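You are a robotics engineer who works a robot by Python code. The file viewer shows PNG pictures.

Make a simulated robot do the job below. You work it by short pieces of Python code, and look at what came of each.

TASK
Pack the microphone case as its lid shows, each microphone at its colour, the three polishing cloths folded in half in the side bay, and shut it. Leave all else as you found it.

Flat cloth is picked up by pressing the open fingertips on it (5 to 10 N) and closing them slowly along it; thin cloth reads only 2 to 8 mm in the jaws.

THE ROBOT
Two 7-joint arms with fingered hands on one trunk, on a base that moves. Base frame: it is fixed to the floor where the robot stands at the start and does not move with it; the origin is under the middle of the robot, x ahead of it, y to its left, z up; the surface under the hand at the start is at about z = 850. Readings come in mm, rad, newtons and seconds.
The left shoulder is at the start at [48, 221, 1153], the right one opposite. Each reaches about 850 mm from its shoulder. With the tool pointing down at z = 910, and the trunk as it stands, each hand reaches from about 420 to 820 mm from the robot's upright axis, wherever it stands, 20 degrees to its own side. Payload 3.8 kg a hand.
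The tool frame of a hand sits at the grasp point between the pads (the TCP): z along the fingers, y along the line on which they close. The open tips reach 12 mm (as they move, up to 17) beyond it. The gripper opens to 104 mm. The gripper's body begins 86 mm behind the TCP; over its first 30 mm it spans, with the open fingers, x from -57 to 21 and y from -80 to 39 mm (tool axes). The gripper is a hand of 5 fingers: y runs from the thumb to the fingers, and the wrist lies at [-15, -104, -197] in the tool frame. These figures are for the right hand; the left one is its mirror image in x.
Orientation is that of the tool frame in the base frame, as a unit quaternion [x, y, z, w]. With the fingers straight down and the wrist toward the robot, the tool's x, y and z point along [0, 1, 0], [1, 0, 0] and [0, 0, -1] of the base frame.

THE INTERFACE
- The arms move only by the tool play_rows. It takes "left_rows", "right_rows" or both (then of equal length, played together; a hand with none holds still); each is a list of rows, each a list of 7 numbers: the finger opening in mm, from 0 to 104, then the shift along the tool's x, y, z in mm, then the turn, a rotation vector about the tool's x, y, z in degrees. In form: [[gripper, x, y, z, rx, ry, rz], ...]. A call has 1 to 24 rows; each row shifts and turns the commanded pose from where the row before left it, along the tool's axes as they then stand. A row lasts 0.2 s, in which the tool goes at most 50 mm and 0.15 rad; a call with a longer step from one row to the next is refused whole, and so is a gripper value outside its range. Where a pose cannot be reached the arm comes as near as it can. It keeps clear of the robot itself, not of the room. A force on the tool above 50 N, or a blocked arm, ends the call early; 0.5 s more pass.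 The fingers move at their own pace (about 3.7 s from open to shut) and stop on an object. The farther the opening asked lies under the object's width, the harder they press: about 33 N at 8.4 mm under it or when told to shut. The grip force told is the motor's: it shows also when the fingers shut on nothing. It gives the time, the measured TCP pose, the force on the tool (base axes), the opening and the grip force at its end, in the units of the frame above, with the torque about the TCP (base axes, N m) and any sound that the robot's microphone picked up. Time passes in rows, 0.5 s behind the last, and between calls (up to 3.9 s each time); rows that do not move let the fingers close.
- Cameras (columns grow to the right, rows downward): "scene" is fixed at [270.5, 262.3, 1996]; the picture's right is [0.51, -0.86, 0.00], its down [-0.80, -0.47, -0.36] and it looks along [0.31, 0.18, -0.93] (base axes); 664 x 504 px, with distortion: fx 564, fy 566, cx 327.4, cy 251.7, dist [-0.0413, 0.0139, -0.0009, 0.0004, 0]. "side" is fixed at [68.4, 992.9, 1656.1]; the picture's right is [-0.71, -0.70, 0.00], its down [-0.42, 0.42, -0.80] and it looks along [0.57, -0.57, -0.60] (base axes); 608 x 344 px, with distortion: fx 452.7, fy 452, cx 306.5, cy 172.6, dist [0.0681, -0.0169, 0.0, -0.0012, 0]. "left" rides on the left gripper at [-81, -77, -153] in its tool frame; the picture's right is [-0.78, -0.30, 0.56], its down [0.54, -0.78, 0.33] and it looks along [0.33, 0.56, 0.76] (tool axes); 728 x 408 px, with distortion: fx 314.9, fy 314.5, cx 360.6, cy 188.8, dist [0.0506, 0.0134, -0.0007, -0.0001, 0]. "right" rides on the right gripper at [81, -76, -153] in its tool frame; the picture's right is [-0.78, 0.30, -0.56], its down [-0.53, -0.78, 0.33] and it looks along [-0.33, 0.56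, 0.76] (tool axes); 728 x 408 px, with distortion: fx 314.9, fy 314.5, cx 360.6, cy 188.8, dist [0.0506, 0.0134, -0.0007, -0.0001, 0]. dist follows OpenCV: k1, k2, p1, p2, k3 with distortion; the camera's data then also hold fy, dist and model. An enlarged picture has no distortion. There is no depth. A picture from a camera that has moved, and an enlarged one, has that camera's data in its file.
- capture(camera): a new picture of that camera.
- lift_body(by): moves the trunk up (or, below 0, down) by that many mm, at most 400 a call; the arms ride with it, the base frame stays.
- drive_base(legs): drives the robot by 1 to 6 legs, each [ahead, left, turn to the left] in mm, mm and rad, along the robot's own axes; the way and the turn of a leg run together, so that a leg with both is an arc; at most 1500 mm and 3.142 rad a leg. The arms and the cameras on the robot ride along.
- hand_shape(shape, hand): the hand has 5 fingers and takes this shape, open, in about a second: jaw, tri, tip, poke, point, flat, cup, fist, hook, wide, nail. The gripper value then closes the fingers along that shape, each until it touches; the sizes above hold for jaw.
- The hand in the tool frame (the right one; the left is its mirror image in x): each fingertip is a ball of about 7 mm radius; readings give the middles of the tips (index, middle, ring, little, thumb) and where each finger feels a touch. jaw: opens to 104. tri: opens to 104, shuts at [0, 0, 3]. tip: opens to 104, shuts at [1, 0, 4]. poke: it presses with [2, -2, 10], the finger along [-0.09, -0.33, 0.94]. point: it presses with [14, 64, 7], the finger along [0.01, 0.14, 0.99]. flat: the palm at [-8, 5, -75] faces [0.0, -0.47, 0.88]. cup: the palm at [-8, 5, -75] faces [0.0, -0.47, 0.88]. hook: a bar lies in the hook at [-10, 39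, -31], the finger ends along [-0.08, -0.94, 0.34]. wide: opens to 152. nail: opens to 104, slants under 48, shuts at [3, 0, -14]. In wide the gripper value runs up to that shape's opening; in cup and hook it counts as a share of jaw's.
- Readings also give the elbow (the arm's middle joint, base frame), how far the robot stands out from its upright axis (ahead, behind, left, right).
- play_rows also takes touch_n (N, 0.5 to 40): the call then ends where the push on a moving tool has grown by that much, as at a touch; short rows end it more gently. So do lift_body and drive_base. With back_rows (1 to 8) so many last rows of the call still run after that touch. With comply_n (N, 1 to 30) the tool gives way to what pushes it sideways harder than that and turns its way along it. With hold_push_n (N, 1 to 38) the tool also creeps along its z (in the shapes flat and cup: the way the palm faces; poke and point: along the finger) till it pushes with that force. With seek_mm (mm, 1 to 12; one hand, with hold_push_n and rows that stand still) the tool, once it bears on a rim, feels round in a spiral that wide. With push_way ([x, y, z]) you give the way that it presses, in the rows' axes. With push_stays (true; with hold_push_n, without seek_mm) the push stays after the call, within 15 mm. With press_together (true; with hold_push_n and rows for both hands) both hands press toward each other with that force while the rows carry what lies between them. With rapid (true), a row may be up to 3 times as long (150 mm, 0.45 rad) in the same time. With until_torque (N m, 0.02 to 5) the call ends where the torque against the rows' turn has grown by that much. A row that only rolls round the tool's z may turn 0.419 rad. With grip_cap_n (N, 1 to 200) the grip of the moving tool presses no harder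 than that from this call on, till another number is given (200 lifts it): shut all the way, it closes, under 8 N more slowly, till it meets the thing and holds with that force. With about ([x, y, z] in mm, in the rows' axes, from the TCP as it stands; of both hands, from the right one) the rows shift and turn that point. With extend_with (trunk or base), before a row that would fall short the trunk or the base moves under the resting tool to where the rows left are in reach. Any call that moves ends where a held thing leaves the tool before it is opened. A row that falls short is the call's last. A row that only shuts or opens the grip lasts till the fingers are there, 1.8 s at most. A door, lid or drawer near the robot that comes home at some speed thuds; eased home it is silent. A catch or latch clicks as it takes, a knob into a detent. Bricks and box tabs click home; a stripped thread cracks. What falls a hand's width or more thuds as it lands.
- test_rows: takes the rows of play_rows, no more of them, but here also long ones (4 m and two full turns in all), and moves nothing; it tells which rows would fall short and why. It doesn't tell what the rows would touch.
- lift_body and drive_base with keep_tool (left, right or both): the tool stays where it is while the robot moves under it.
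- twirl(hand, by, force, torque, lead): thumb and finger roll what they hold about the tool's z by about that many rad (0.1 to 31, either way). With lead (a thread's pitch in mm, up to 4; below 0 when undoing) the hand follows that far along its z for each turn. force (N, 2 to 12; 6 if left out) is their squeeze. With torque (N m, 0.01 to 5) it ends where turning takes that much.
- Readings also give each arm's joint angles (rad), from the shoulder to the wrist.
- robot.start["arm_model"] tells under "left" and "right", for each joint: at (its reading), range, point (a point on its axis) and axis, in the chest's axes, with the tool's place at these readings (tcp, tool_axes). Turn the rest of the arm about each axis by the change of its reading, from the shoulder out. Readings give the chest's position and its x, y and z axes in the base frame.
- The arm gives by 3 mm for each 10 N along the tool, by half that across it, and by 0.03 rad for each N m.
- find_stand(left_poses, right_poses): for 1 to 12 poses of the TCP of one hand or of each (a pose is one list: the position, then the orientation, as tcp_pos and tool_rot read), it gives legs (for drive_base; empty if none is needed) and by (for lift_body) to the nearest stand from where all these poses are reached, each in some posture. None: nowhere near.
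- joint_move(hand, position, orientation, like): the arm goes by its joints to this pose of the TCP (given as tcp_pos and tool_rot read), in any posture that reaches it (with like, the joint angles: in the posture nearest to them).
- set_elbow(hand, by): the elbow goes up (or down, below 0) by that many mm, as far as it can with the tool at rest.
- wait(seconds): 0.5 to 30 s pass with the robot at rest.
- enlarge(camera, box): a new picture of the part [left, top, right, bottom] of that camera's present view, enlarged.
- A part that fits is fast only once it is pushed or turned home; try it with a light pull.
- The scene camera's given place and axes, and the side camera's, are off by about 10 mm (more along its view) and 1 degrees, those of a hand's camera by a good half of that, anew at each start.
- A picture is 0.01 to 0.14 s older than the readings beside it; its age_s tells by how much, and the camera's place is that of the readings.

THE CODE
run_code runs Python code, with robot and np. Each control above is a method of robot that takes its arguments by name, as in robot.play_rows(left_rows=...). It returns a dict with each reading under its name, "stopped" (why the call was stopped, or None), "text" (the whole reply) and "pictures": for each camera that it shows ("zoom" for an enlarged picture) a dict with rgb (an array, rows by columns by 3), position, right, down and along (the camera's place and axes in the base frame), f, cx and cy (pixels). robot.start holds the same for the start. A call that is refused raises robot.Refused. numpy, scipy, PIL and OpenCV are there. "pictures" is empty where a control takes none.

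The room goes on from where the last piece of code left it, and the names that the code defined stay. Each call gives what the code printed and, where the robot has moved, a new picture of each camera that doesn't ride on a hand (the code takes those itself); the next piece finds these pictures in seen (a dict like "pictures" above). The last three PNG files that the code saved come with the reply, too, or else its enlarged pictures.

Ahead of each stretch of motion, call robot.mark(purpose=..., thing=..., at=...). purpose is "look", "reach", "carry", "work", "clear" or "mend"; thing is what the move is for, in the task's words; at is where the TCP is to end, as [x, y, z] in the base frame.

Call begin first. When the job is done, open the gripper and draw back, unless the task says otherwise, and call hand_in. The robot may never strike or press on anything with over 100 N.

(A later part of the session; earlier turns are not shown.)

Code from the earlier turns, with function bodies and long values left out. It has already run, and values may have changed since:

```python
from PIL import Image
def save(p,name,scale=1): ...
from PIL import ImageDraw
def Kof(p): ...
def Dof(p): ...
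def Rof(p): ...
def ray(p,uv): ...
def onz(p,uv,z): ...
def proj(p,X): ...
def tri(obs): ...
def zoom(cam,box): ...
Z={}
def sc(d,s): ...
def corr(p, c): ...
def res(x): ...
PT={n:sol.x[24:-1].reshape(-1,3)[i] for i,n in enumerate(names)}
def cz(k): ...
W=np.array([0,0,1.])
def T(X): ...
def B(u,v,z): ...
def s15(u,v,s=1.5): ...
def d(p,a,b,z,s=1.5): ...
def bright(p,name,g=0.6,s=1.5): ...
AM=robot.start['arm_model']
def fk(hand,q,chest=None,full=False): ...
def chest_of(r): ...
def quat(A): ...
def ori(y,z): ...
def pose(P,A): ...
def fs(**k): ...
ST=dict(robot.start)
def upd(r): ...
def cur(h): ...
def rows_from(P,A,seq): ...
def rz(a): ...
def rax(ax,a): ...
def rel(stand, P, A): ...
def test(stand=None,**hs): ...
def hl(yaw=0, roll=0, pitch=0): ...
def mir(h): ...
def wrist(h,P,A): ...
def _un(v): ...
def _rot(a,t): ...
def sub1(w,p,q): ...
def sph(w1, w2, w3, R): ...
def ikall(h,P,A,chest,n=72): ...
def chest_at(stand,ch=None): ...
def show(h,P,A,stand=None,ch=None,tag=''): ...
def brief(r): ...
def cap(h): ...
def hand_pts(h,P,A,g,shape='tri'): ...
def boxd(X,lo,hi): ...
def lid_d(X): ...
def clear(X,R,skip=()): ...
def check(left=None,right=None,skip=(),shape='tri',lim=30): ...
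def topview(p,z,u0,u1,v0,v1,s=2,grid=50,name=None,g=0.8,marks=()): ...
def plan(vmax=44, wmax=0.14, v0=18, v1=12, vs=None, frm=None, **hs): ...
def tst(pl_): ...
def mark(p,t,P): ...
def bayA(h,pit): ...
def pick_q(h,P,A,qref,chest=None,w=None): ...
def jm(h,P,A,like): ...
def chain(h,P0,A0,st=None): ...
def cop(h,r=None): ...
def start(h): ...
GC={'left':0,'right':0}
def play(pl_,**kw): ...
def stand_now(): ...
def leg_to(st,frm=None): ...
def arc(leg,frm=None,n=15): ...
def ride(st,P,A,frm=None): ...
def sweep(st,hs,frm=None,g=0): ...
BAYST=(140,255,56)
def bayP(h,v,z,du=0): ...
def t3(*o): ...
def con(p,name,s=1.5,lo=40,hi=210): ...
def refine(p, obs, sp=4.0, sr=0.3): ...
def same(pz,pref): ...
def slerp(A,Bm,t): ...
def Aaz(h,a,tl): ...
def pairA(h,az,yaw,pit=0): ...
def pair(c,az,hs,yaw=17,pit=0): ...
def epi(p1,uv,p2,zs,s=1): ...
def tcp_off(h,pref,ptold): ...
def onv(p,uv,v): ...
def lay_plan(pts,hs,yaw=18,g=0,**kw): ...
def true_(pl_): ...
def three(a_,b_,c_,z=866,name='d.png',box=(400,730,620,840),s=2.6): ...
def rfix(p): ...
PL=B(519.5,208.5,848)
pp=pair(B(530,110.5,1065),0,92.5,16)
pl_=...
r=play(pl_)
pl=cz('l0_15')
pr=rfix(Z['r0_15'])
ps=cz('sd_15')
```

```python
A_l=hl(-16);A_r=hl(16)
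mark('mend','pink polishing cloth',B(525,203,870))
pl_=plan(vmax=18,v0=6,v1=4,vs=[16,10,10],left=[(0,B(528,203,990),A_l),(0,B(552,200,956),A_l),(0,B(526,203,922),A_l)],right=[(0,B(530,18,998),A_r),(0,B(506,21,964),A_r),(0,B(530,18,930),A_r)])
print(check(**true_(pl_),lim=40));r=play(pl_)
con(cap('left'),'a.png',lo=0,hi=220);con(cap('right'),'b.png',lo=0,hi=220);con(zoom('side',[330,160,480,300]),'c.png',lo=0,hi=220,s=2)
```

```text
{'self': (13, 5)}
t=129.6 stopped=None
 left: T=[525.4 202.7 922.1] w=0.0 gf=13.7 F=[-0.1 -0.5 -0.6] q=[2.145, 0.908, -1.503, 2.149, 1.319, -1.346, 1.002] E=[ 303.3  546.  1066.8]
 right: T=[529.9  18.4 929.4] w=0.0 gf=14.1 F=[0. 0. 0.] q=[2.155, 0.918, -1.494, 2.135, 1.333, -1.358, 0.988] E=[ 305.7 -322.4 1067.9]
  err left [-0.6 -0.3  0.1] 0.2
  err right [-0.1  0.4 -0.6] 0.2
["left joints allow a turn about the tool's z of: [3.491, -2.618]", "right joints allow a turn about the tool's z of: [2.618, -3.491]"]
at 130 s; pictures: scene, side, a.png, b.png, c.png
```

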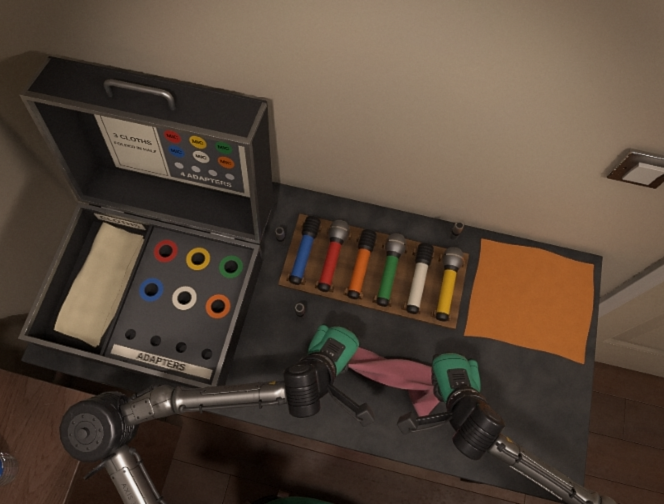

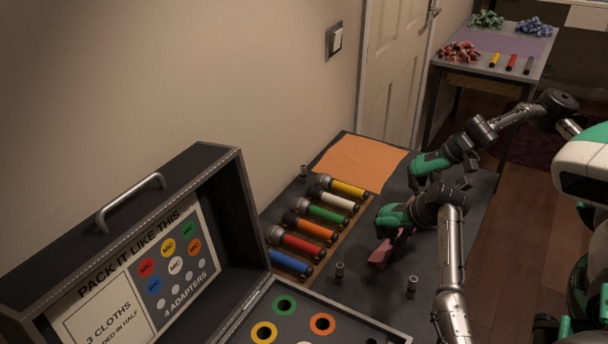

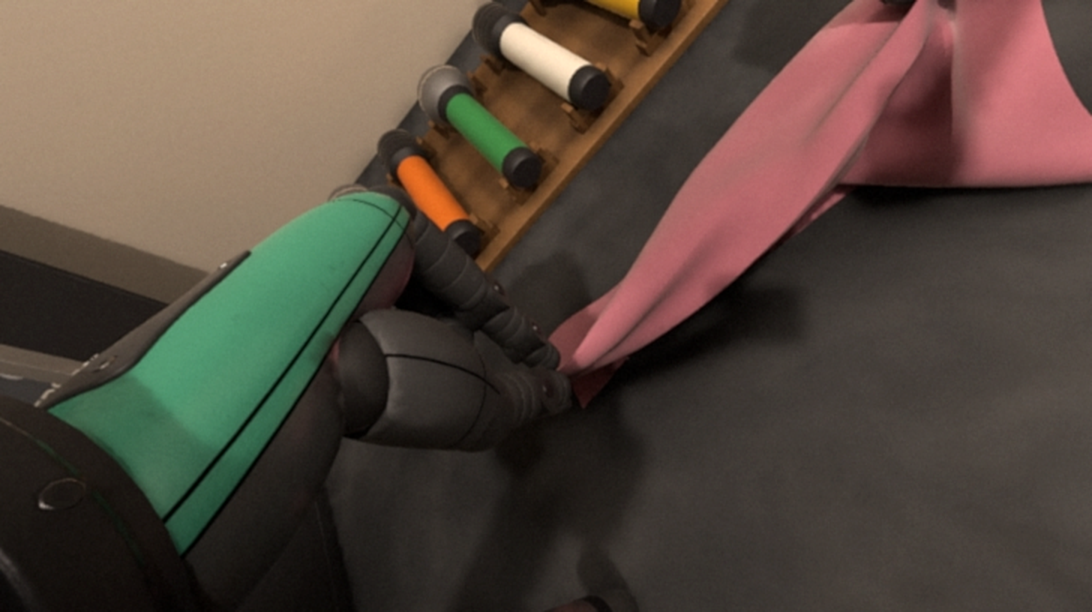

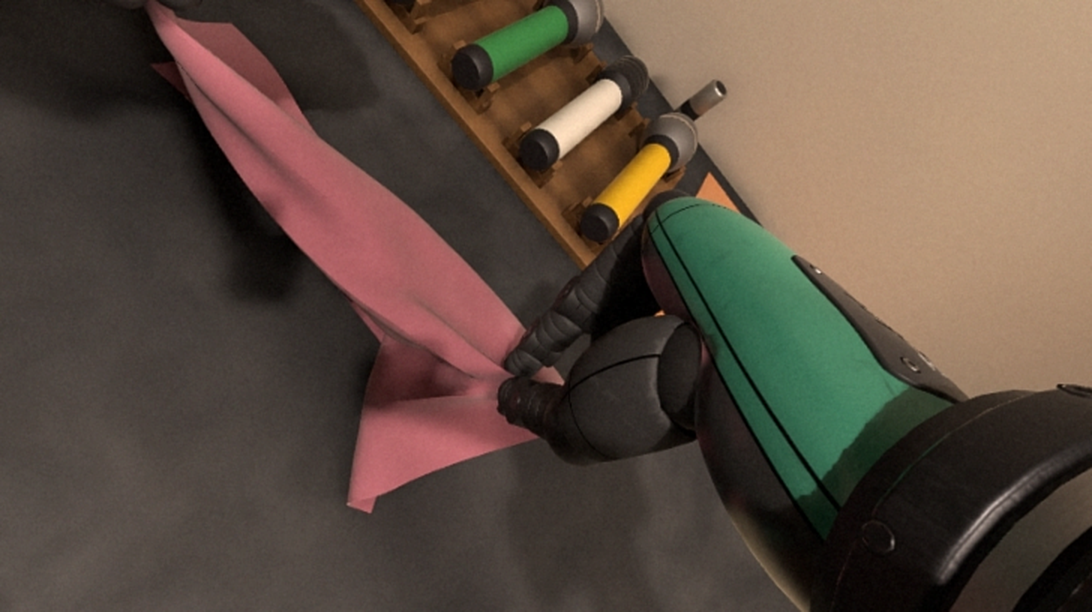

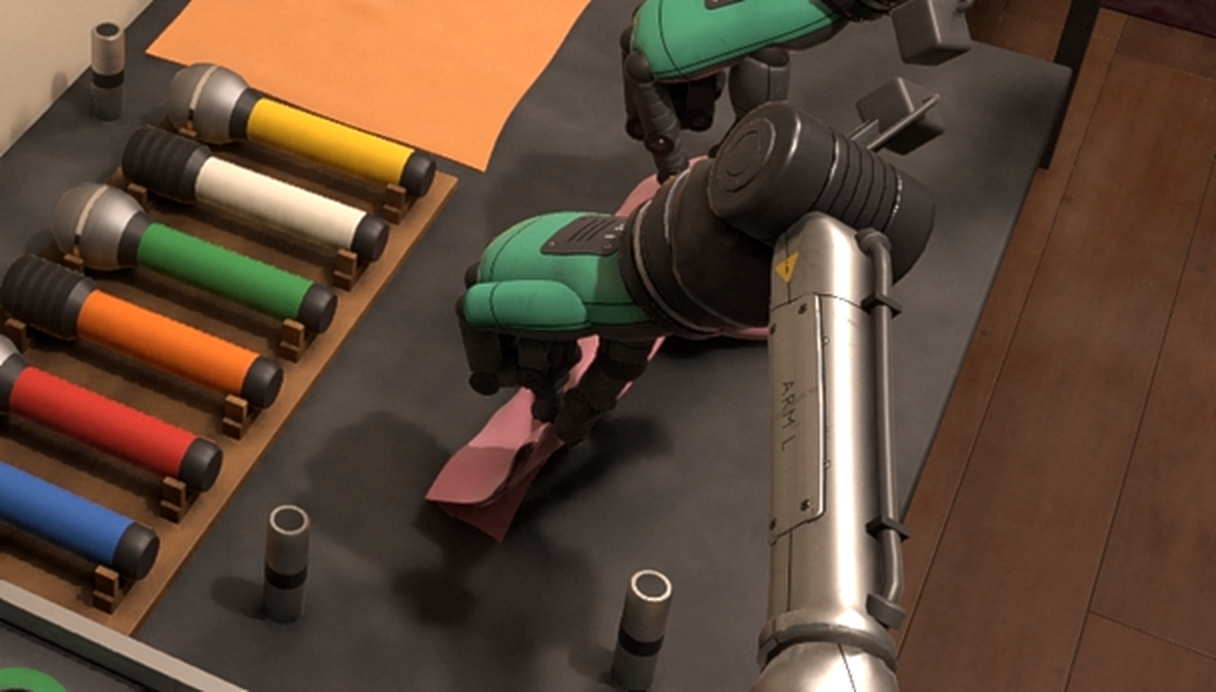

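```python
PR1=B(545,35,1165);AR1=hl(8,0,-8)
PL1=PR1+B(-3,78,-152);AL1=Aaz('left',-90,42)
pl_=plan(vmax=24,wmax=0.1,v0=8,v1=5,left=[(0,B(532,200,1000),slerp(A_l,AL1,.15)),(0,B(538,165,1020),slerp(A_l,AL1,.6)),(0,PL1,AL1)],right=[(0,B(534,18,1020),A_r),(0,B(540,22,1115),slerp(A_r,AR1,.6)),(0,PR1,AR1)])
print([round(np.linalg.norm(a_[1]-b_[1]+W*8)) for a_,b_ in zip(pl_['left'],pl_['right'])])
print(check(**true_(pl_),lim=40));ok=tst(pl_)
if ok:
    mark('mend','pink polishing cloth',PL1)
    r=play(pl_)
    if not r['stopped']:
        r=robot.play_rows(left_rows=[[30,0,0,0,0,0,0],[54,0,0,-8,0,0,0],[54,6,0,-14,0,0,0],[54,6,0,-14,0,0,0],[54,4,0,-8,0,0,0]]);brief(r);GC['left']=54
        r=upd(robot.wait(seconds=1.0))
        Z['l0_16']=cap('left');Z['r0_16']=cap('right');Z['sd_16']=zoom('side',[350,130,480,270])
        con(Z['l0_16'],'a.png',lo=0,hi=220);con(Z['r0_16'],'b.png',lo=0,hi=220);con(Z['sd_16'],'c.png',lo=0,hi=220,s=2)
```

```text
[184, 184, 184, 183, 182, 179, 174, 170, 167, 164, 163, 163, 164]
{'self': (14, 0)}
13 rows: every row is in reach
t=132.6 stopped=None
 left: T=[ 542.6  113.  1013.5] w=0.0 gf=14.0 F=[ 0.6  0.  -1.4] q=[2.058, 0.895, -1.333, 2.086, 1.381, -1.019, 1.573] E=[ 307.6  543.9 1056.2]
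 right: T=[ 545.2   33.4 1165.6] w=0.0 gf=13.4 F=[ 0.1  0.1 -0.3] q=[2.513, 0.63, -1.321, 1.648, 1.513, -1.655, 0.913] E=[ 311.8 -256.7 1168.1]
  err left [0.6 0.  0.5] 0.4
  err right [ 0.2 -1.6  0.6] 0.4
["left joints allow a turn about the tool's z of: [3.84, -2.443]", "right joints allow a turn about the tool's z of: [1.396, -1.92]"]
t=134.8 stopped=None
 left: T=[ 542.   155.2 1034.7] w=52.1 gf=0.1 F=[ 0.6 -0.2 -1.4] q=[2.084, 1.007, -1.297, 2.079, 1.513, -1.037, 1.44] E=[ 281.8  565.5 1057. ]
 right: T=[ 545.5   33.4 1165. ] w=0.0 gf=14.2 F=[ 0.4  0.2 -0.4] q=[2.512, 0.63, -1.321, 1.649, 1.513, -1.655, 0.913] E=[ 311.9 -257.5 1168. ]
at 136 s; pictures: scene, side, a.png, b.png, c.png
```

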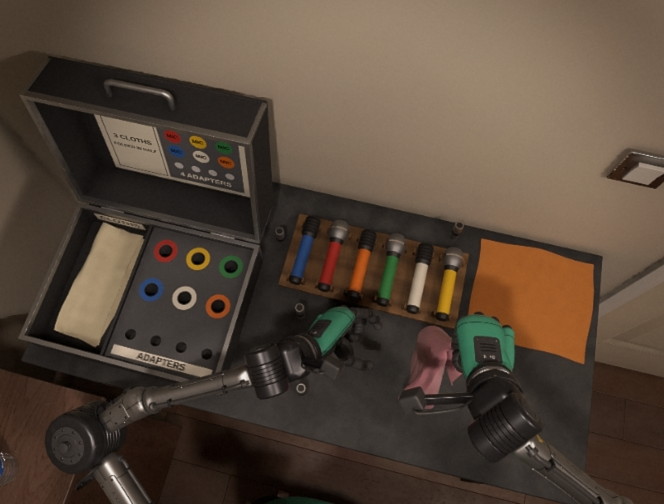

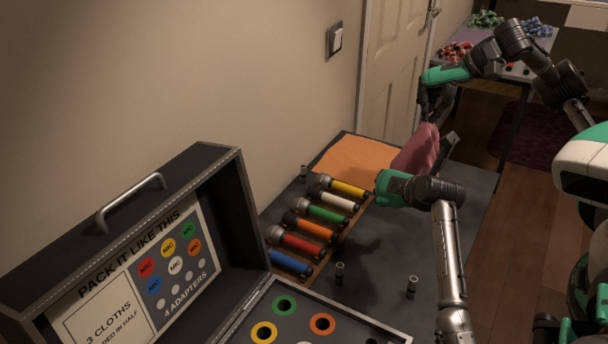

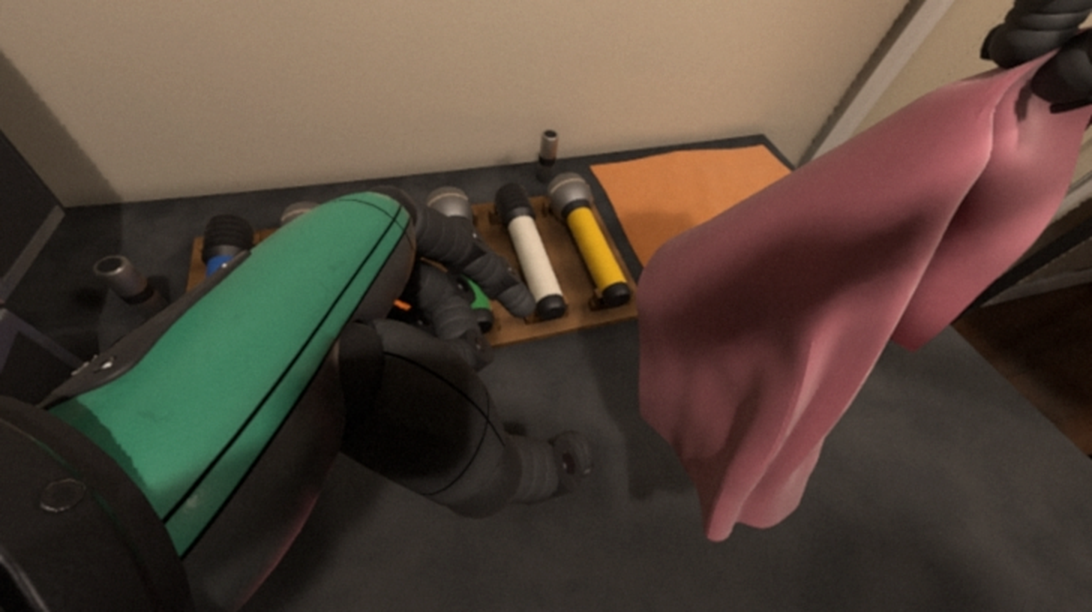

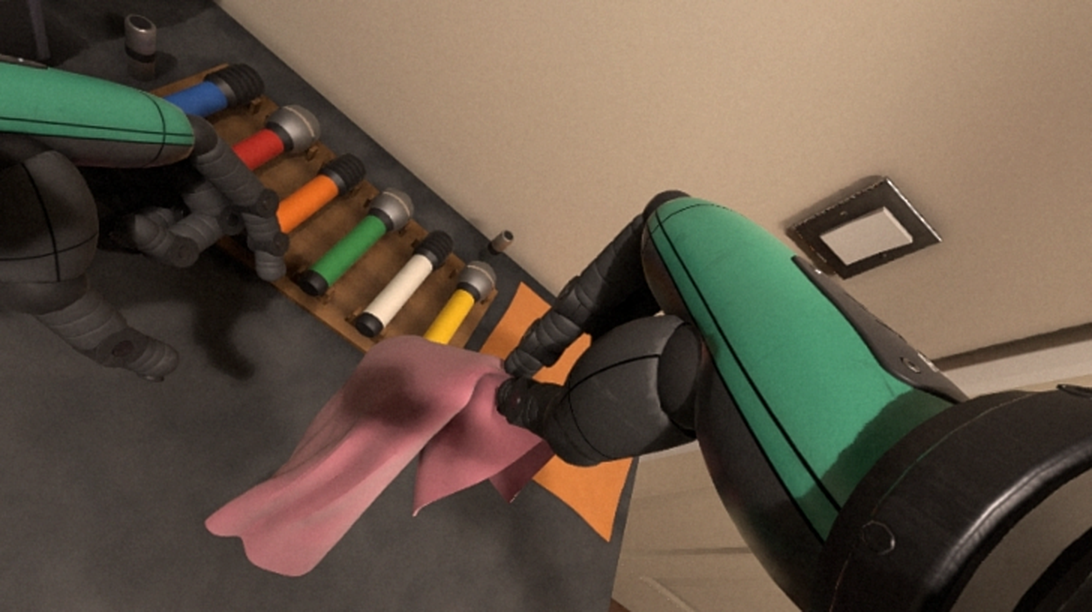

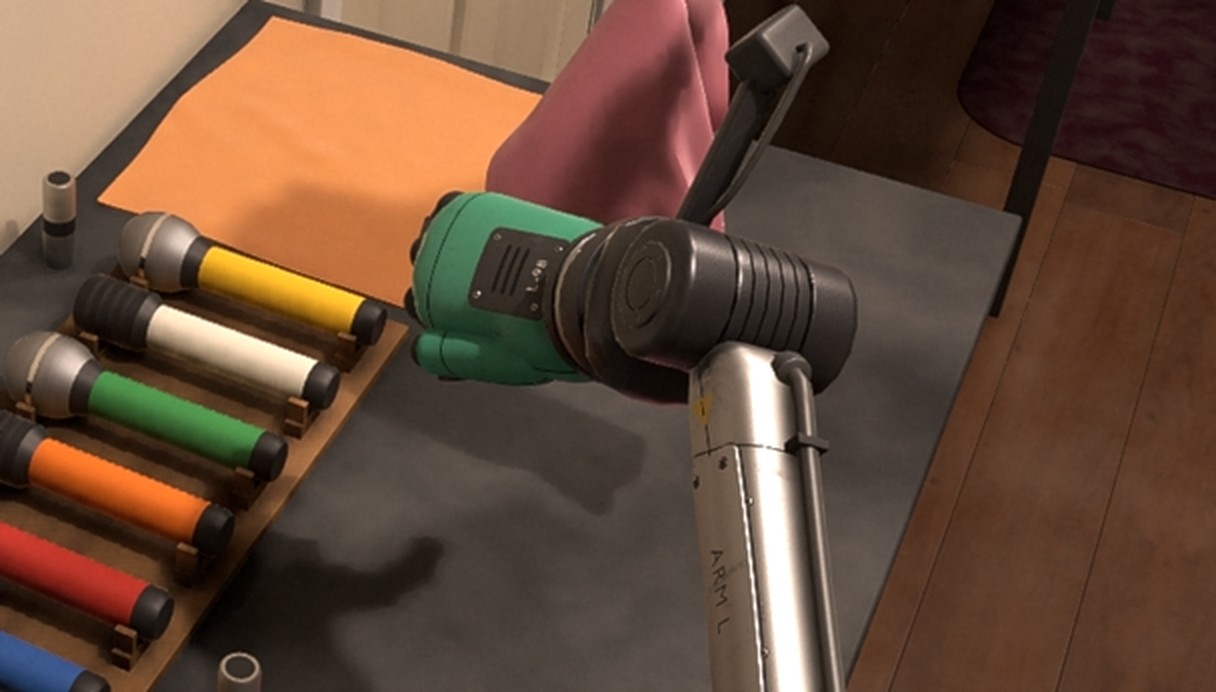

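```python
Z['l0_17']=zoom('left',[400,220,640,375]);Z['r0_17']=zoom('right',[120,215,390,395]);Z['sc_17']=zoom('scene',[390,315,475,425])
con(Z['l0_17'],'a.png',lo=20,hi=170);con(Z['r0_17'],'b.png',lo=20,hi=190);con(Z['sc_17'],'c.png',lo=10,hi=200)
```

```text
at 136 s; pictures: a.png, b.png, c.png
```

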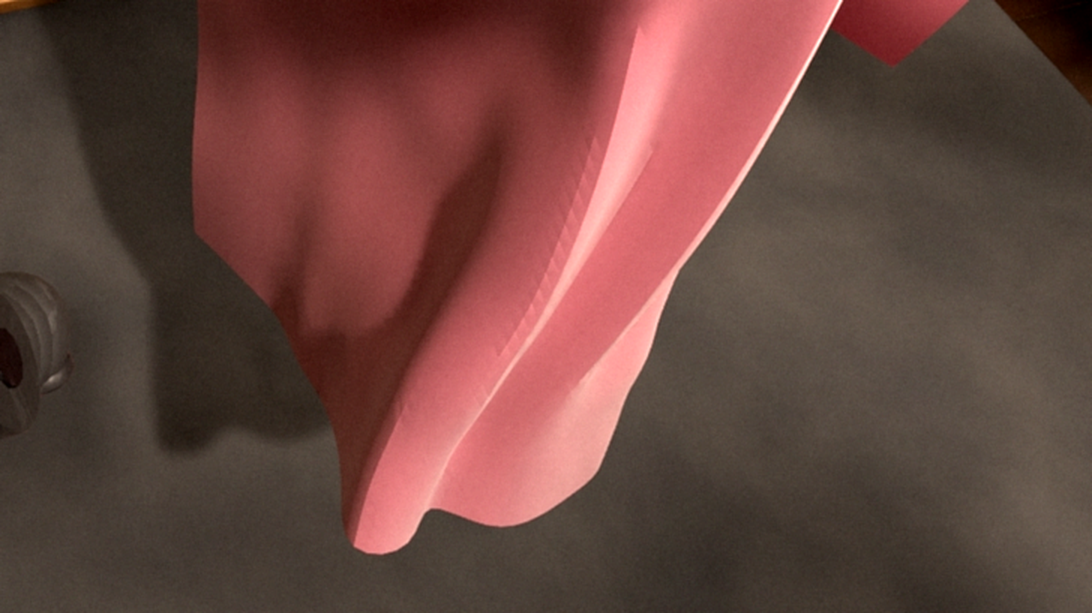

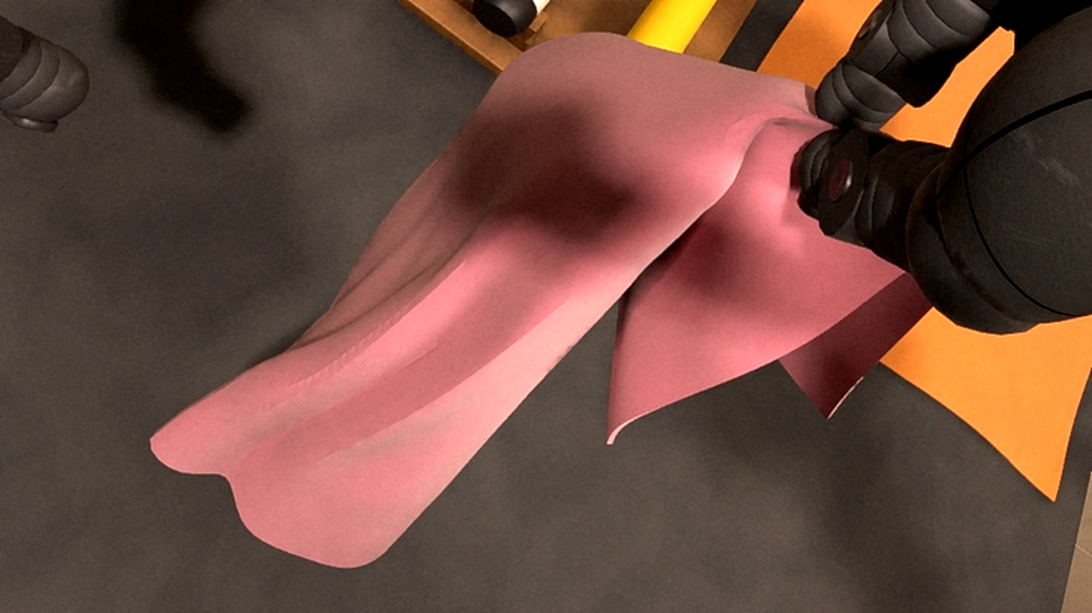

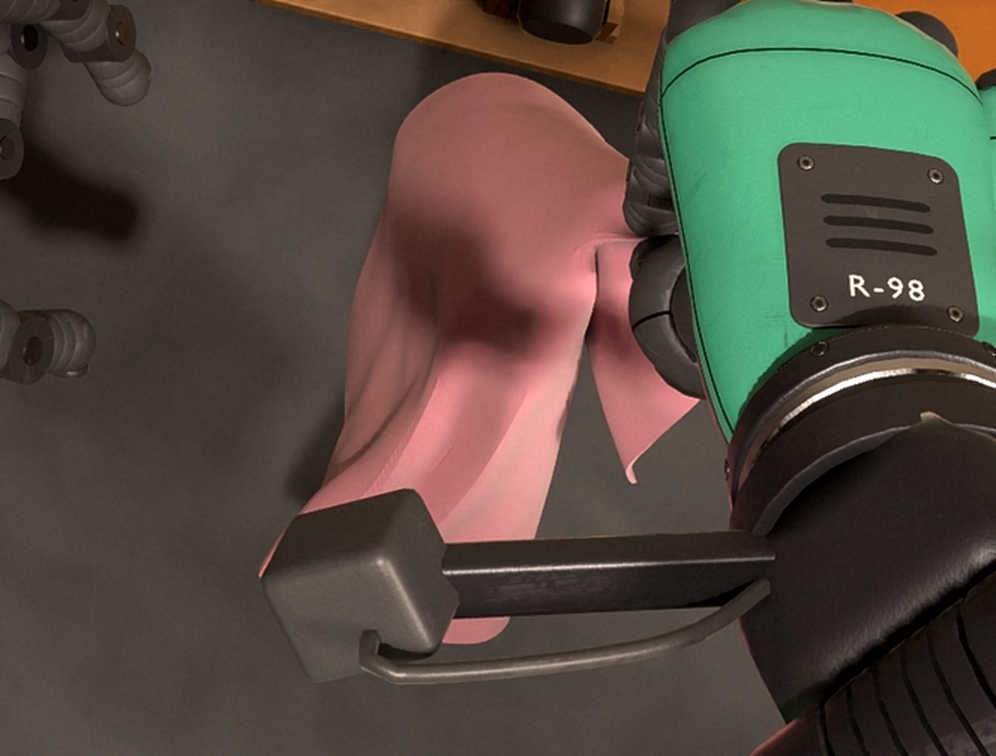

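```python
pr16=refine(cz('r0_16'),[(PT['O_NR'],s15(610,541)),(PT['O_FL'],s15(521,282)),(PT['ad1'],s15(508,235)),(PT['ad2'],s15(140,24))])
pl16=refine(cz('l0_16'),[(PT['O_FL'],s15(591,165)),(PT['O_FR'],s15(763,145)),(PT['ad1'],s15(549,135)),(PT['ad4'],s15(110,264))])
pl=same(Z['l0_17'],pl16);pr=same(Z['r0_17'],pr16);pc=cz('sc_17')
k1=t3((pl,s15(368,553)),(pr,s15(151,445)),(pc,s15(259,575)))
k2=t3((pl,s15(432,508)),(pr,s15(226,476)))
k3=t3((pl,s15(510,527)),(pr,s15(258,540)))
k4=t3((pl,s15(598,470)),(pr,s15(365,566)),(pc,s15(495,637)))
NRp=t3((pl,s15(892,66)),(pr,s15(610,444)),(pc,s15(632,483)))
pin=cur('right')[0]+tcp_off('right',pr16,cz('r0_16'))+cur('right')[1]@np.array([1,-7,4]);print('pinch',T(pin),np.linalg.norm(NRp-pin))
o,d_=ray(pl,s15(194,230))
for t in(290,310,330,350,370):
    X=o+d_*t;print('FL',T(X),round(np.linalg.norm(X-pin)),round(np.linalg.norm(X-k1)),np.round((proj(pc,X)+.5)*1.5),np.round((proj(pr,X)+.5)*1.5))
o,d_=ray(pr,s15(829,418))
for t in(250,270,290,310):
    X=o+d_*t;print('FR',T(X),round(np.linalg.norm(X-pin)),np.round((proj(pl16,X)+.5)*1.5),np.round((proj(pc,X)+.5)*1.5))
print([round(np.linalg.norm(x-pin)) for x in(k1,k2,k3,k4)])
```

```text
shift [ -96.5  -24.9 -102.4] [ 9.6  6.8 -6.7] res 24.8
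shift [ 2.1 -1.7 -0. ] [ 0.  -0.1  0. ] res 2.0
[474.8  51.7 859. ] [14.8, 29.9, 32.9]
[477.9   3.1 818.1] [13.3, 13.3]
[468.2 -14.8 823.3] [11.7, 11.7]
[473.   -5.7 888.9] [10.4, 27.3, 25.9]
[ 498.3  -10.8 1005.5] [27.9, 43.2, 25.4]
pinch [ 472.8   11.4 1085.6] 86.90676890287708
FL [544.5  84.2 948.3] 171 118 [315. 344.] [445. -37.]
FL [549.9  76.4 930.6] 185 107 [339. 343.] [446.  -0.]
FL [555.3  68.7 913. ] 200 98 [361. 342.] [447.  33.]
FL [560.7  60.9 895.4] 215 94 [383. 342.] [448.  64.]
FL [566.   53.2 877.7] 232 93 [404. 341.] [448.  92.]
FR [ 473.9  -39.1 1026.2] 78 [1041.  437.] [801. 698.]
FR [ 484.6  -48.2 1011.9] 95 [1001.  419.] [830. 669.]
FR [495.2 -57.3 997.7] 114 [969. 405.] [858. 641.]
FR [505.8 -66.5 983.4] 133 [943. 394.] [886. 614.]
[230, 268, 264, 197]
at 136 s; pictures: none, as the robot has not moved
```

```python
pr16=refine(cz('r0_16'),[(PT['O_NR'],s15(610,541)),(PT['O_FL'],s15(521,282)),(PT['ad1'],s15(508,235)),(PT['ad4'],s15(140,24))])
pr=same(Z['r0_17'],pr16)
k1=t3((pl,s15(368,553)),(pr,s15(151,445)),(pc,s15(259,575)))
k2=t3((pl,s15(432,508)),(pr,s15(226,476)))
k3=t3((pl,s15(510,527)),(pr,s15(258,540)))
k4=t3((pl,s15(598,470)),(pr,s15(365,566)),(pc,s15(495,637)))
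NRp=t3((pl,s15(892,66)),(pr,s15(610,444)),(pc,s15(632,483)))
pin=cur('right')[0]+tcp_off('right',pr16,cz('r0_16'))+cur('right')[1]@np.array([1,-7,4]);print('pinch',T(pin),np.linalg.norm(NRp-pin))
o,d_=ray(pl,s15(194,230))
for t in(280,295,310,325,340):
    X=o+d_*t;print('FL',T(X),round(np.linalg.norm(X-pin)),round(np.linalg.norm(X-k1)),np.round((proj(pc,X)+.5)*1.5),np.round((proj(pr,X)+.5)*1.5))
o,d_=ray(pr,s15(829,418))
for t in(250,270,290,310):
    X=o+d_*t;print('FR',T(X),round(np.linalg.norm(X-pin)),np.round((proj(pl16,X)+.5)*1.5),np.round((proj(pc,X)+.5)*1.5))
print([round(np.linalg.norm(x-pin)) for x in(k1,k2,k3,k4)])
```

```text
shift [-0.  -1.7 -1.8] [-0.1  0.1  0.1] res 0.3
[477.1  88.1 969.9] [0.6, 0.5, 1.0]
[480.1  68.5 960.9] [0.0, 0.0]
[473.2  52.  954.1] [0.2, 0.2]
[479.5  23.8 947.5] [2.1, 0.7, 1.5]
[ 508.9   13.7 1051.9] [0.3, 0.8, 0.5]
pinch [ 538.5   31.4 1158.4] 111.93418428300055
FL [541.8  88.1 957.1] 209 66 [303. 344.] [329. 226.]
FL [545.9  82.3 943.9] 221 74 [321. 344.] [344. 237.]
FL [549.9  76.4 930.6] 232 84 [339. 343.] [359. 246.]
FL [553.9  70.6 917.4] 245 95 [355. 342.] [372. 255.]
FL [558.   64.8 904.2] 257 107 [372. 342.] [385. 263.]
FR [ 522.3  -10.6 1096.7] 76 [1043.  244.] [786. 426.]
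FR [ 529.1  -19.3 1080. ] 94 [999. 258.] [810. 418.]
FR [ 535.9  -28.1 1063.4] 112 [964. 268.] [833. 410.]
FR [ 542.7  -36.8 1046.7] 131 [936. 277.] [856. 403.]
[206, 209, 215, 219]
at 136 s; pictures: none, as the robot has not moved
```

```python
def on_sil(p1,uv,p2,poly,t0=240,t1=360):
    o,d_=ray(p1,uv);ts=np.linspace(t0,t1,481);q=(proj(p2,o+ts[:,None]*d_)+.5)*1.5-.5
    pts=np.concatenate([np.linspace(a_,b_,40) for a_,b_ in zip(poly[:-1],poly[1:])]);dd=np.linalg.norm(q[:,None]-pts[None],axis=2).min(1);i=dd.argmin();return o+d_*ts[i],dd[i]
silS=np.array([(385,205),(357,285),(347,350),(345,410),(337,450),(325,478),(300,515),(275,548),(260,573)],float)
silR=np.array([(440,155),(375,235),(350,275),(330,308),(283,353),(240,376),(190,406),(152,440)],float)
for p2,sil in((pc,silS),(pr,silR)):
    E=[on_sil(pl,s15(*uv),p2,sil)[0] for uv in[(194,230),(232,268),(270,305),(296,350),(318,390),(338,450),(343,525)]]+[k1]
    print([tuple(np.round(T(x))) for x in E]);print(np.round(np.cumsum([np.linalg.norm(a_-b_) for a_,b_ in zip(E[:-1],E[1:])])))
for uv,uv2 in[((405,545),(170,470)),((420,520),(205,474))]: t3((pl,s15(*uv)),(pr,s15(*uv2)))
```

```text
[(np.float64(552.0), np.float64(73.0), np.float64(923.0)), (np.float64(539.0), np.float64(72.0), np.float64(932.0)), (np.float64(527.0), np.float64(72.0), np.float64(942.0)), (np.float64(516.0), np.float64(73.0), np.float64(947.0)), (np.float64(506.0), np.float64(76.0), np.float64(955.0)), (np.float64(494.0), np.float64(82.0), np.float64(963.0)), (np.float64(482.0), np.float64(87.0), np.float64(962.0)), (np.float64(477.0), np.float64(88.0), np.float64(970.0))]
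[16. 32. 44. 57. 73. 85. 95.]
[(np.float64(552.0), np.float64(73.0), np.float64(924.0)), (np.float64(539.0), np.float64(73.0), np.float64(933.0)), (np.float64(526.0), np.float64(73.0), np.float64(943.0)), (np.float64(515.0), np.float64(75.0), np.float64(950.0)), (np.float64(505.0), np.float64(78.0), np.float64(958.0)), (np.float64(493.0), np.float64(84.0), np.float64(967.0)), (np.float64(482.0), np.float64(87.0), np.float64(963.0)), (np.float64(477.0), np.float64(88.0), np.float64(970.0))]
[16. 32. 46. 59. 74. 87. 95.]
[475.3  80.4 968.1] [0.6, 0.6]
[478.5  73.  963. ] [0.4, 0.4]
at 136 s; pictures: none, as the robot has not moved
```

```python
import inspect
sc=cap('scene');sd=cap('side');l0=cap('left');r0=cap('right')
I=Image.new('RGB',(1456,816));I.paste(Image.fromarray(l0['rgb']),(0,0));I.paste(Image.fromarray(r0['rgb']),(728,0));I.paste(Image.fromarray(sd['rgb']),(0,430));I.save('a.png')
save(sc,'b.png',1.6)
brief(dict(ST))
```

```text
t=135.9 stopped=None
 left: T=[ 542.   154.9 1034.6] w=52.1 gf=0.0 F=[ 0.8 -0.2 -1.4] q=[2.084, 1.005, -1.297, 2.079, 1.513, -1.037, 1.442] E=[ 282.8  565.5 1057.1]
 right: T=[ 545.3   33.4 1165.1] w=0.0 gf=14.0 F=[ 0.3  0.3 -0.6] q=[2.512, 0.63, -1.321, 1.649, 1.513, -1.655, 0.913] E=[ 311.8 -256.5 1168. ]
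at 136 s; pictures: a.png, b.png
```

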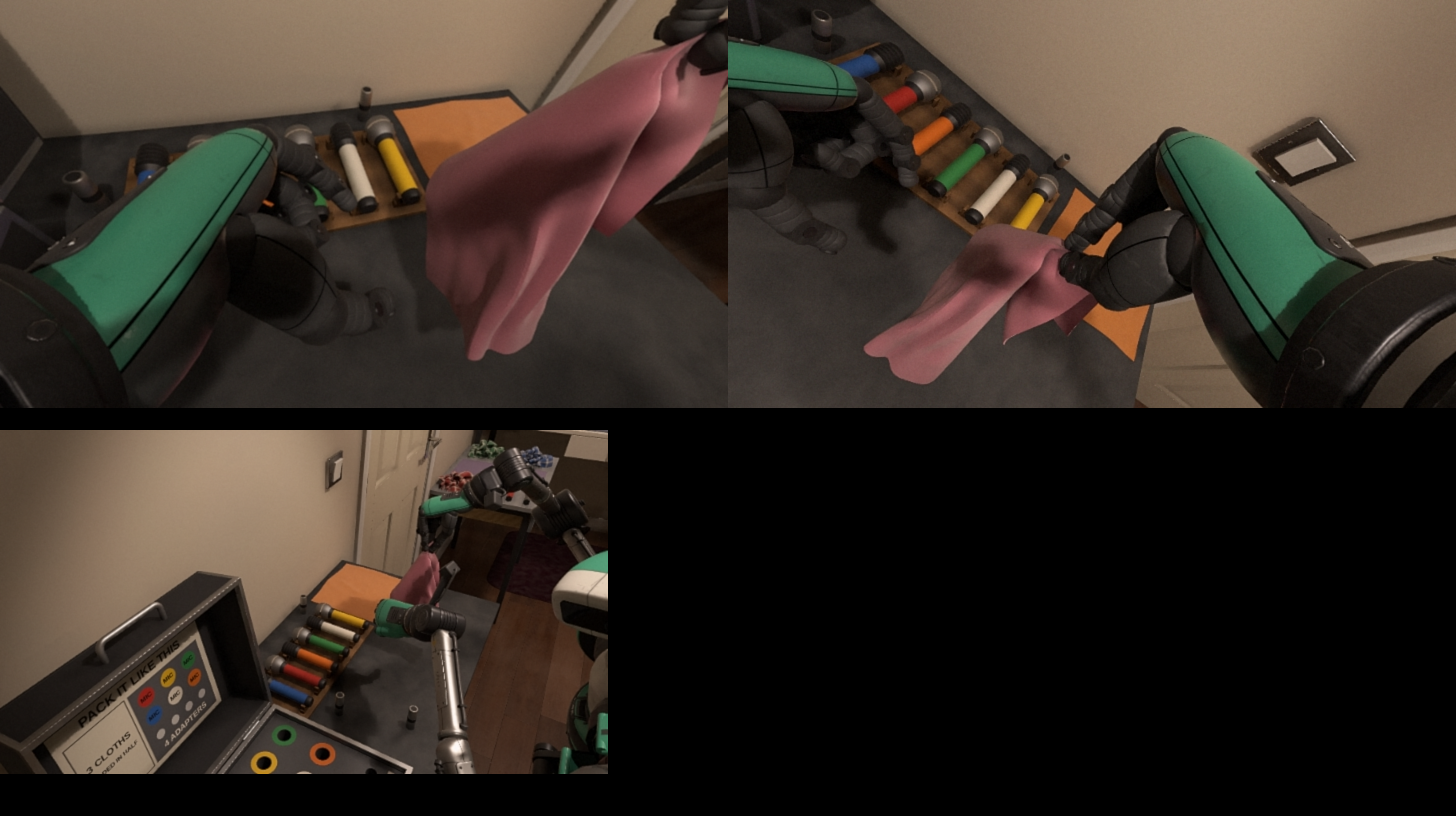

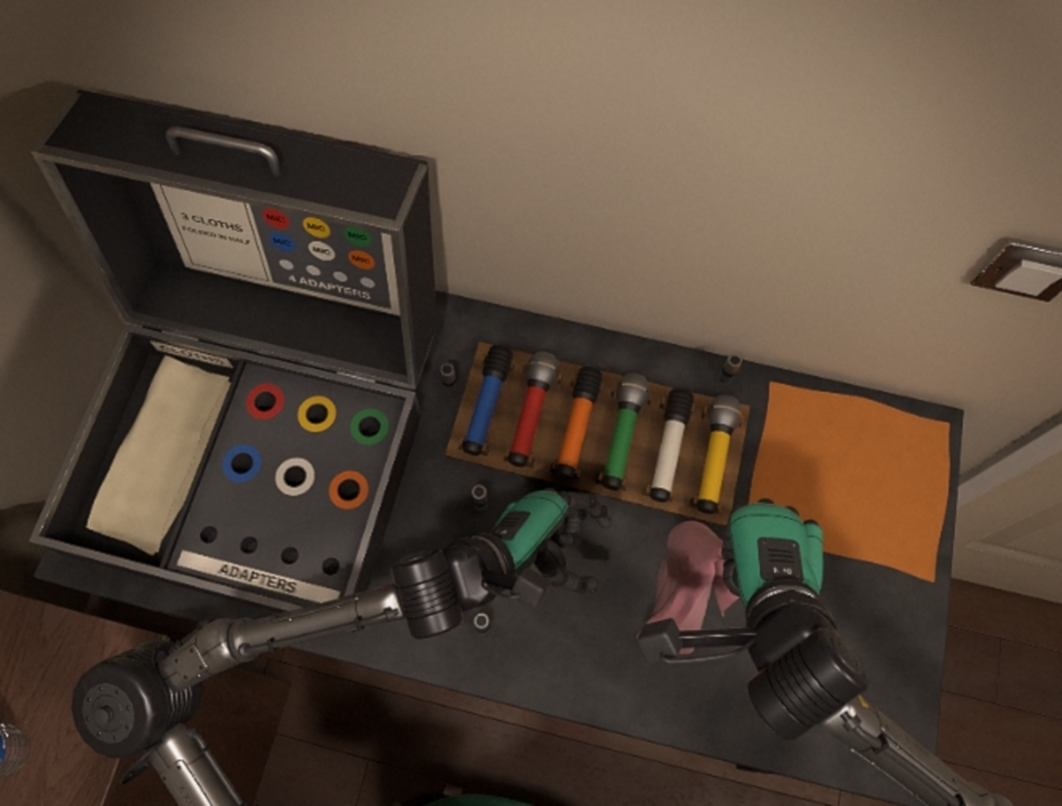

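```python
edge=[(552,73,923),(515,75,950),(505,78,958),(493,84,965),(477,88,970),(475,80,968),(478.5,73,963),(480,68.5,961),(473,52,954),(479.5,24,947.5)]
A=Aaz('left',-33,50);P=B(488,62,982)
print(T(A[:,0]),T(A[:,1]),T(A[:,2]))
def overlay(p,name,pts,cols,s=1.5,g=0.7):
    im=Image.fromarray((255*(p['rgb']/255.)**g).astype(np.uint8)).resize((int(p['rgb'].shape[1]*s),int(p['rgb'].shape[0]*s)),Image.LANCZOS);d=ImageDraw.Draw(im)
    for X,c in zip(pts,cols):
        q=(proj(p,X)+.5)*s-.5;d.ellipse([q[0]-4,q[1]-4,q[0]+4,q[1]+4],outline=c,width=2)
    im.save(name)
tips=[P+A@np.array([0,35,6]),P+A@np.array([0,-35,6]),P]
pts=[B(*e) for e in edge]+tips;cols=['cyan']*len(edge)+['lime','yellow','red']
overlay(cz('l0_17'),'a.png',pts,cols);overlay(cz('r0_17'),'b.png',pts,cols);overlay(cz('sc_17'),'c.png',pts,cols)
show('left',P,A)
```

```text
[-0.5  0.4 -0.8] [ 0.5  0.8 -0. ] [ 0.6 -0.4 -0.6]
 left d=340 | br-1 n=9 mg=0.31 q=[ 2.6  0.2 -1.8  2.2 -1.9  1.7  0. ] E=[ 333.  373. 1198.]
at 136 s; pictures: a.png, b.png, c.png
```

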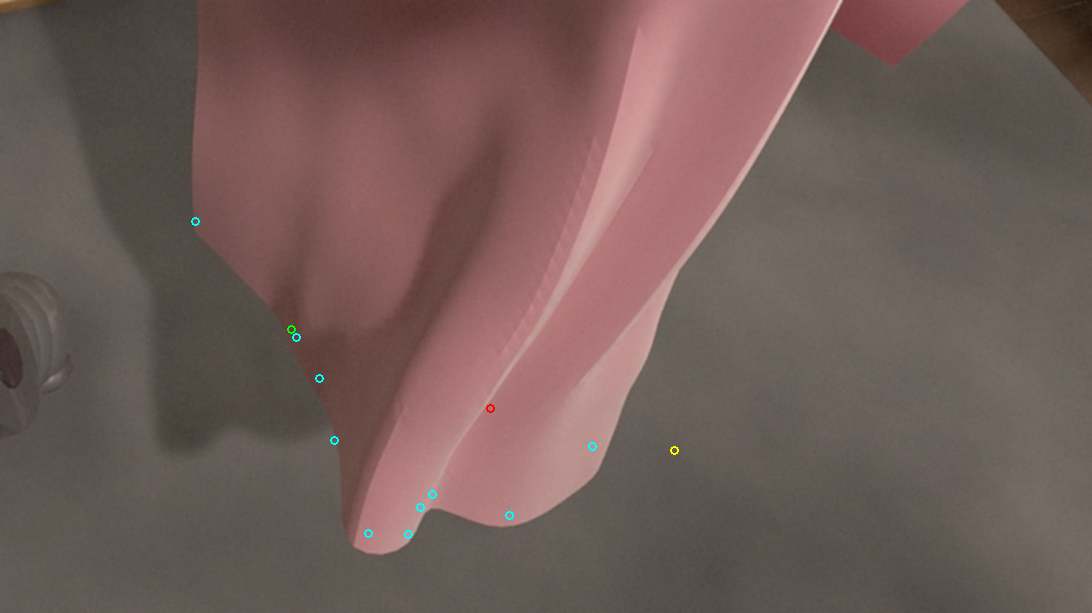

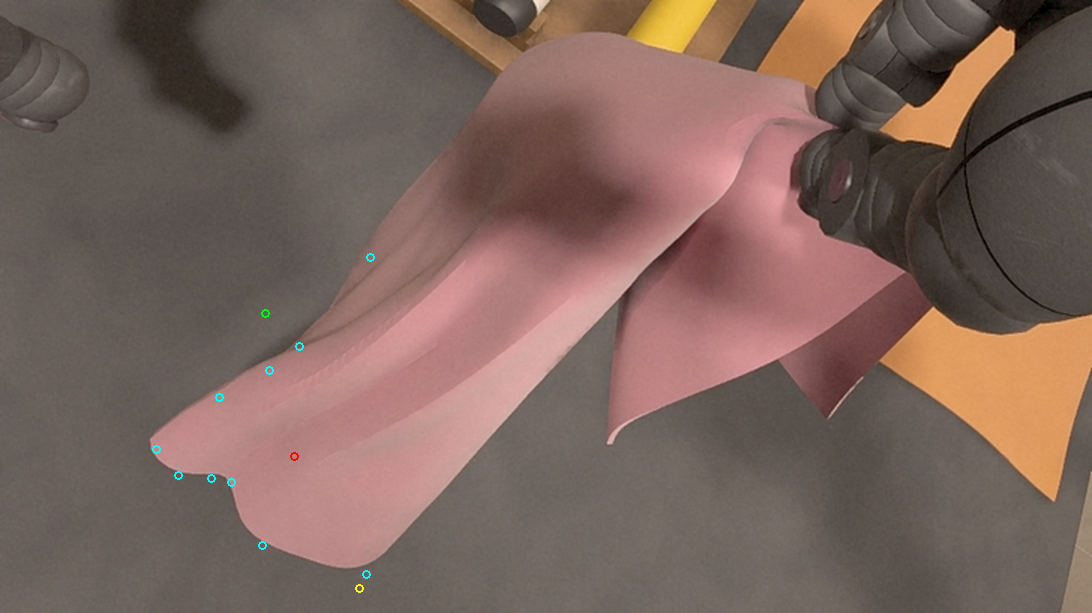

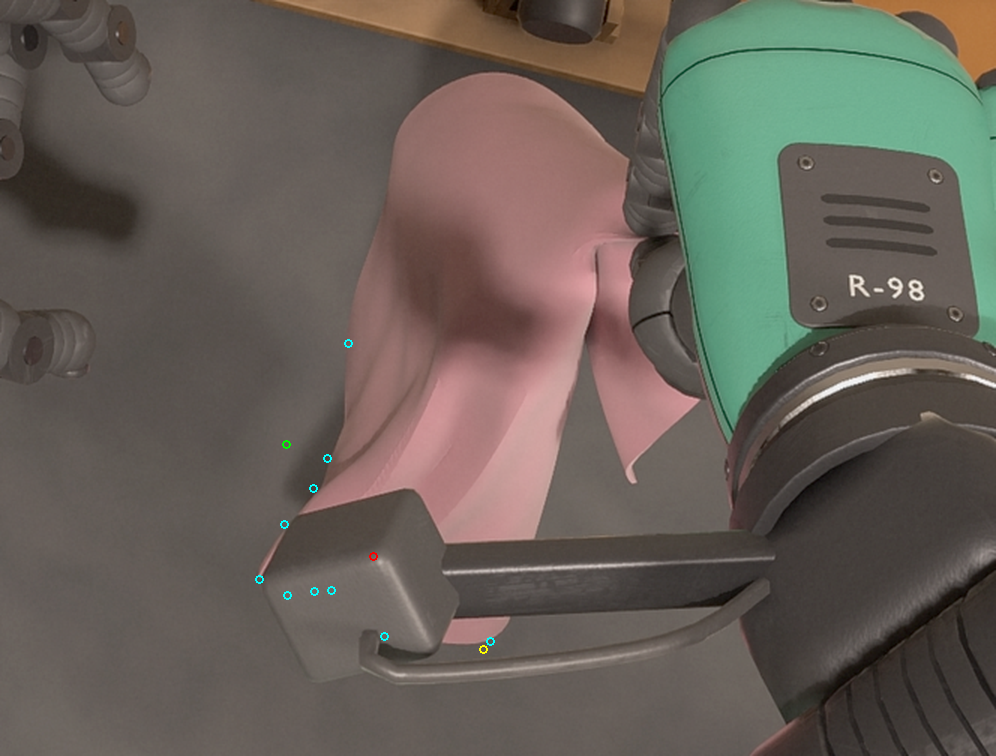

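```python
def br_mg(h,P,A,br,stand=None,ch=None):
    d_,o=ikall(h,P,A,chest_at(stand,ch) if stand is not None else chest_of(ST),48)
    s=1 if h=='left' else -1
    oo=[x for x in o if x[1][5]*s*br<0] if h=='left' else [x for x in o if x[1][5]*br<0]
    return max([x[0] for x in oo]) if oo else -1
for az in(-33,-45,-55,-65):
    print(az,[ (tl,round(br_mg('left',P,Aaz('left',az,tl),1),2),round(br_mg('left',P,Aaz('left',az,tl),-1),2)) for tl in(20,30,40,50,60,70)])
PR,AR0=cur('right')
print(AM['left']['range'])
for dy in(0,-10,-20,-30,-40):
    show('right',PR,rz(dy)@AR0,tag=str(dy))
```

```text
-33 [(20, 0.28, 0.28), (30, 0.18, 0.3), (40, 0.05, 0.31), (50, -1, 0.33), (60, 0.15, 0.25), (70, 0.19, 0.19)]
-45 [(20, 0.3, 0.3), (30, 0.34, 0.37), (40, 0.21, 0.33), (50, 0.13, 0.22), (60, 0.13, 0.14), (70, 0.08, 0.08)]
-55 [(20, 0.41, 0.41), (30, 0.4, 0.4), (40, 0.27, 0.27), (50, 0.16, 0.16), (60, 0.08, 0.08), (70, 0.02, 0.02)]
-65 [(20, 0.43, 0.43), (30, 0.35, 0.35), (40, 0.24, 0.24), (50, 0.13, 0.13), (60, 0.05, 0.05), (70, -1, -1)]
[[-1.15192, 2.96706], [-0.40143, 2.56563], [-2.56563, 2.56563], [0.03491, 2.51327], [-2.86234, 2.86234], [-2.00713, 2.00713], [-3.00197, 3.00197]]
0 right d=465 | br1 n=21 mg=0.38 q=[ 2.6  0.6 -1.4  1.7 -1.6  1.6 -2.2] E=[ 301. -260. 1179.] | br-1 n=21 mg=0.38 q=[ 2.6  0.6 -1.4  1.7  1.6 -1.6  0.9] E=[ 301. -260. 1179.]
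-10 right d=468 | br1 n=14 mg=0.30 q=[ 2.6  0.6 -1.4  1.6 -1.6  1.7 -2.1] E=[ 306. -245. 1185.] | br-1 n=14 mg=0.30 q=[ 2.6  0.6 -1.4  1.6  1.5 -1.7  1.1] E=[ 306. -245. 1185.]
-20 right d=475 | br1 n=8 mg=0.25 q=[ 2.7  0.5 -1.5  1.6 -1.6  1.8 -1.9] E=[ 299. -229. 1204.] | br-1 n=8 mg=0.25 q=[ 2.7  0.5 -1.5  1.6  1.5 -1.8  1.2] E=[ 299. -229. 1204.]
-30 right d=485 | br1 n=7 mg=0.19 q=[ 2.7  0.5 -1.6  1.5 -1.6  1.8 -1.8] E=[ 293. -210. 1221.] | br-1 n=7 mg=0.19 q=[ 2.7  0.5 -1.6  1.5  1.5 -1.8  1.4] E=[ 293. -210. 1221.]
-40 right d=499 | br1 n=5 mg=0.13 q=[ 2.8  0.4 -1.7  1.5 -1.6  1.9 -1.7] E=[ 287. -188. 1234.] | br-1 n=5 mg=0.13 q=[ 2.8  0.4 -1.7  1.5  1.6 -1.9  1.5] E=[ 287. -188. 1234.]
at 136 s; pictures: none, as the robot has not moved
```

```python
AG=Aaz('left',-29,30);PG=B(489,61.5,982)
pl=plan(vmax=36,left=[(58,B(478,146,1015),Aaz('left',-58,36)),(60,B(447,98,995),Aaz('left',-33,30)),(60,B(452,82,990),AG)])
tst(pl);print(check(left=pl['left'],right=[start('right')]*len(pl['left']),lim=80))
pl2=plan(vmax=20,frm={'left':pl['left'][-1]},left=[(60,PG,AG)])
tst({'left':pl['left']+pl2['left']})
for g,P_,A_ in (pl['left'][::2]+pl2['left'][-1:]): print(np.round(T(P_)),round(br_mg('left',P_,A_,1),2))
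show('left',PG,AG)
```

```text
9 rows: left hand would fall short: row 6, 7, 8, 9 (row 6: the arm would meet the robot's body; short by 13.0 mm and 0.105 rad; another posture of the arm reaches the last pose; with extend_with the robot looks for a place from which the rows are in reach)
{'self': (64, 8)}
12 rows: left hand would fall short: row 6, 7, 8, 9 (row 6: the arm would meet the robot's body; short by 13.0 mm and 0.105 rad; another posture of the arm reaches the last pose; with extend_with the robot looks for a place from which the rows are in reach)
[ 530.  157. 1032.] 0.35
[ 497.  155. 1023.] 0.19
[ 473.  142. 1012.] 0.17
[ 453.  114. 1001.] 0.25
[452.  82. 990.] 0.09
[489.  62. 982.] 0.14
 left d=408 | br1 n=8 mg=0.14 q=[ 2.8  0.1 -1.8  1.9  1.7 -1.6  2.9] E=[ 300.  338. 1236.] | br-1 n=8 mg=0.27 q=[ 2.7  0.1 -1.8  1.9 -1.5  1.7 -0.3] E=[ 314.  343. 1223.]
at 136 s; pictures: scene, side
```

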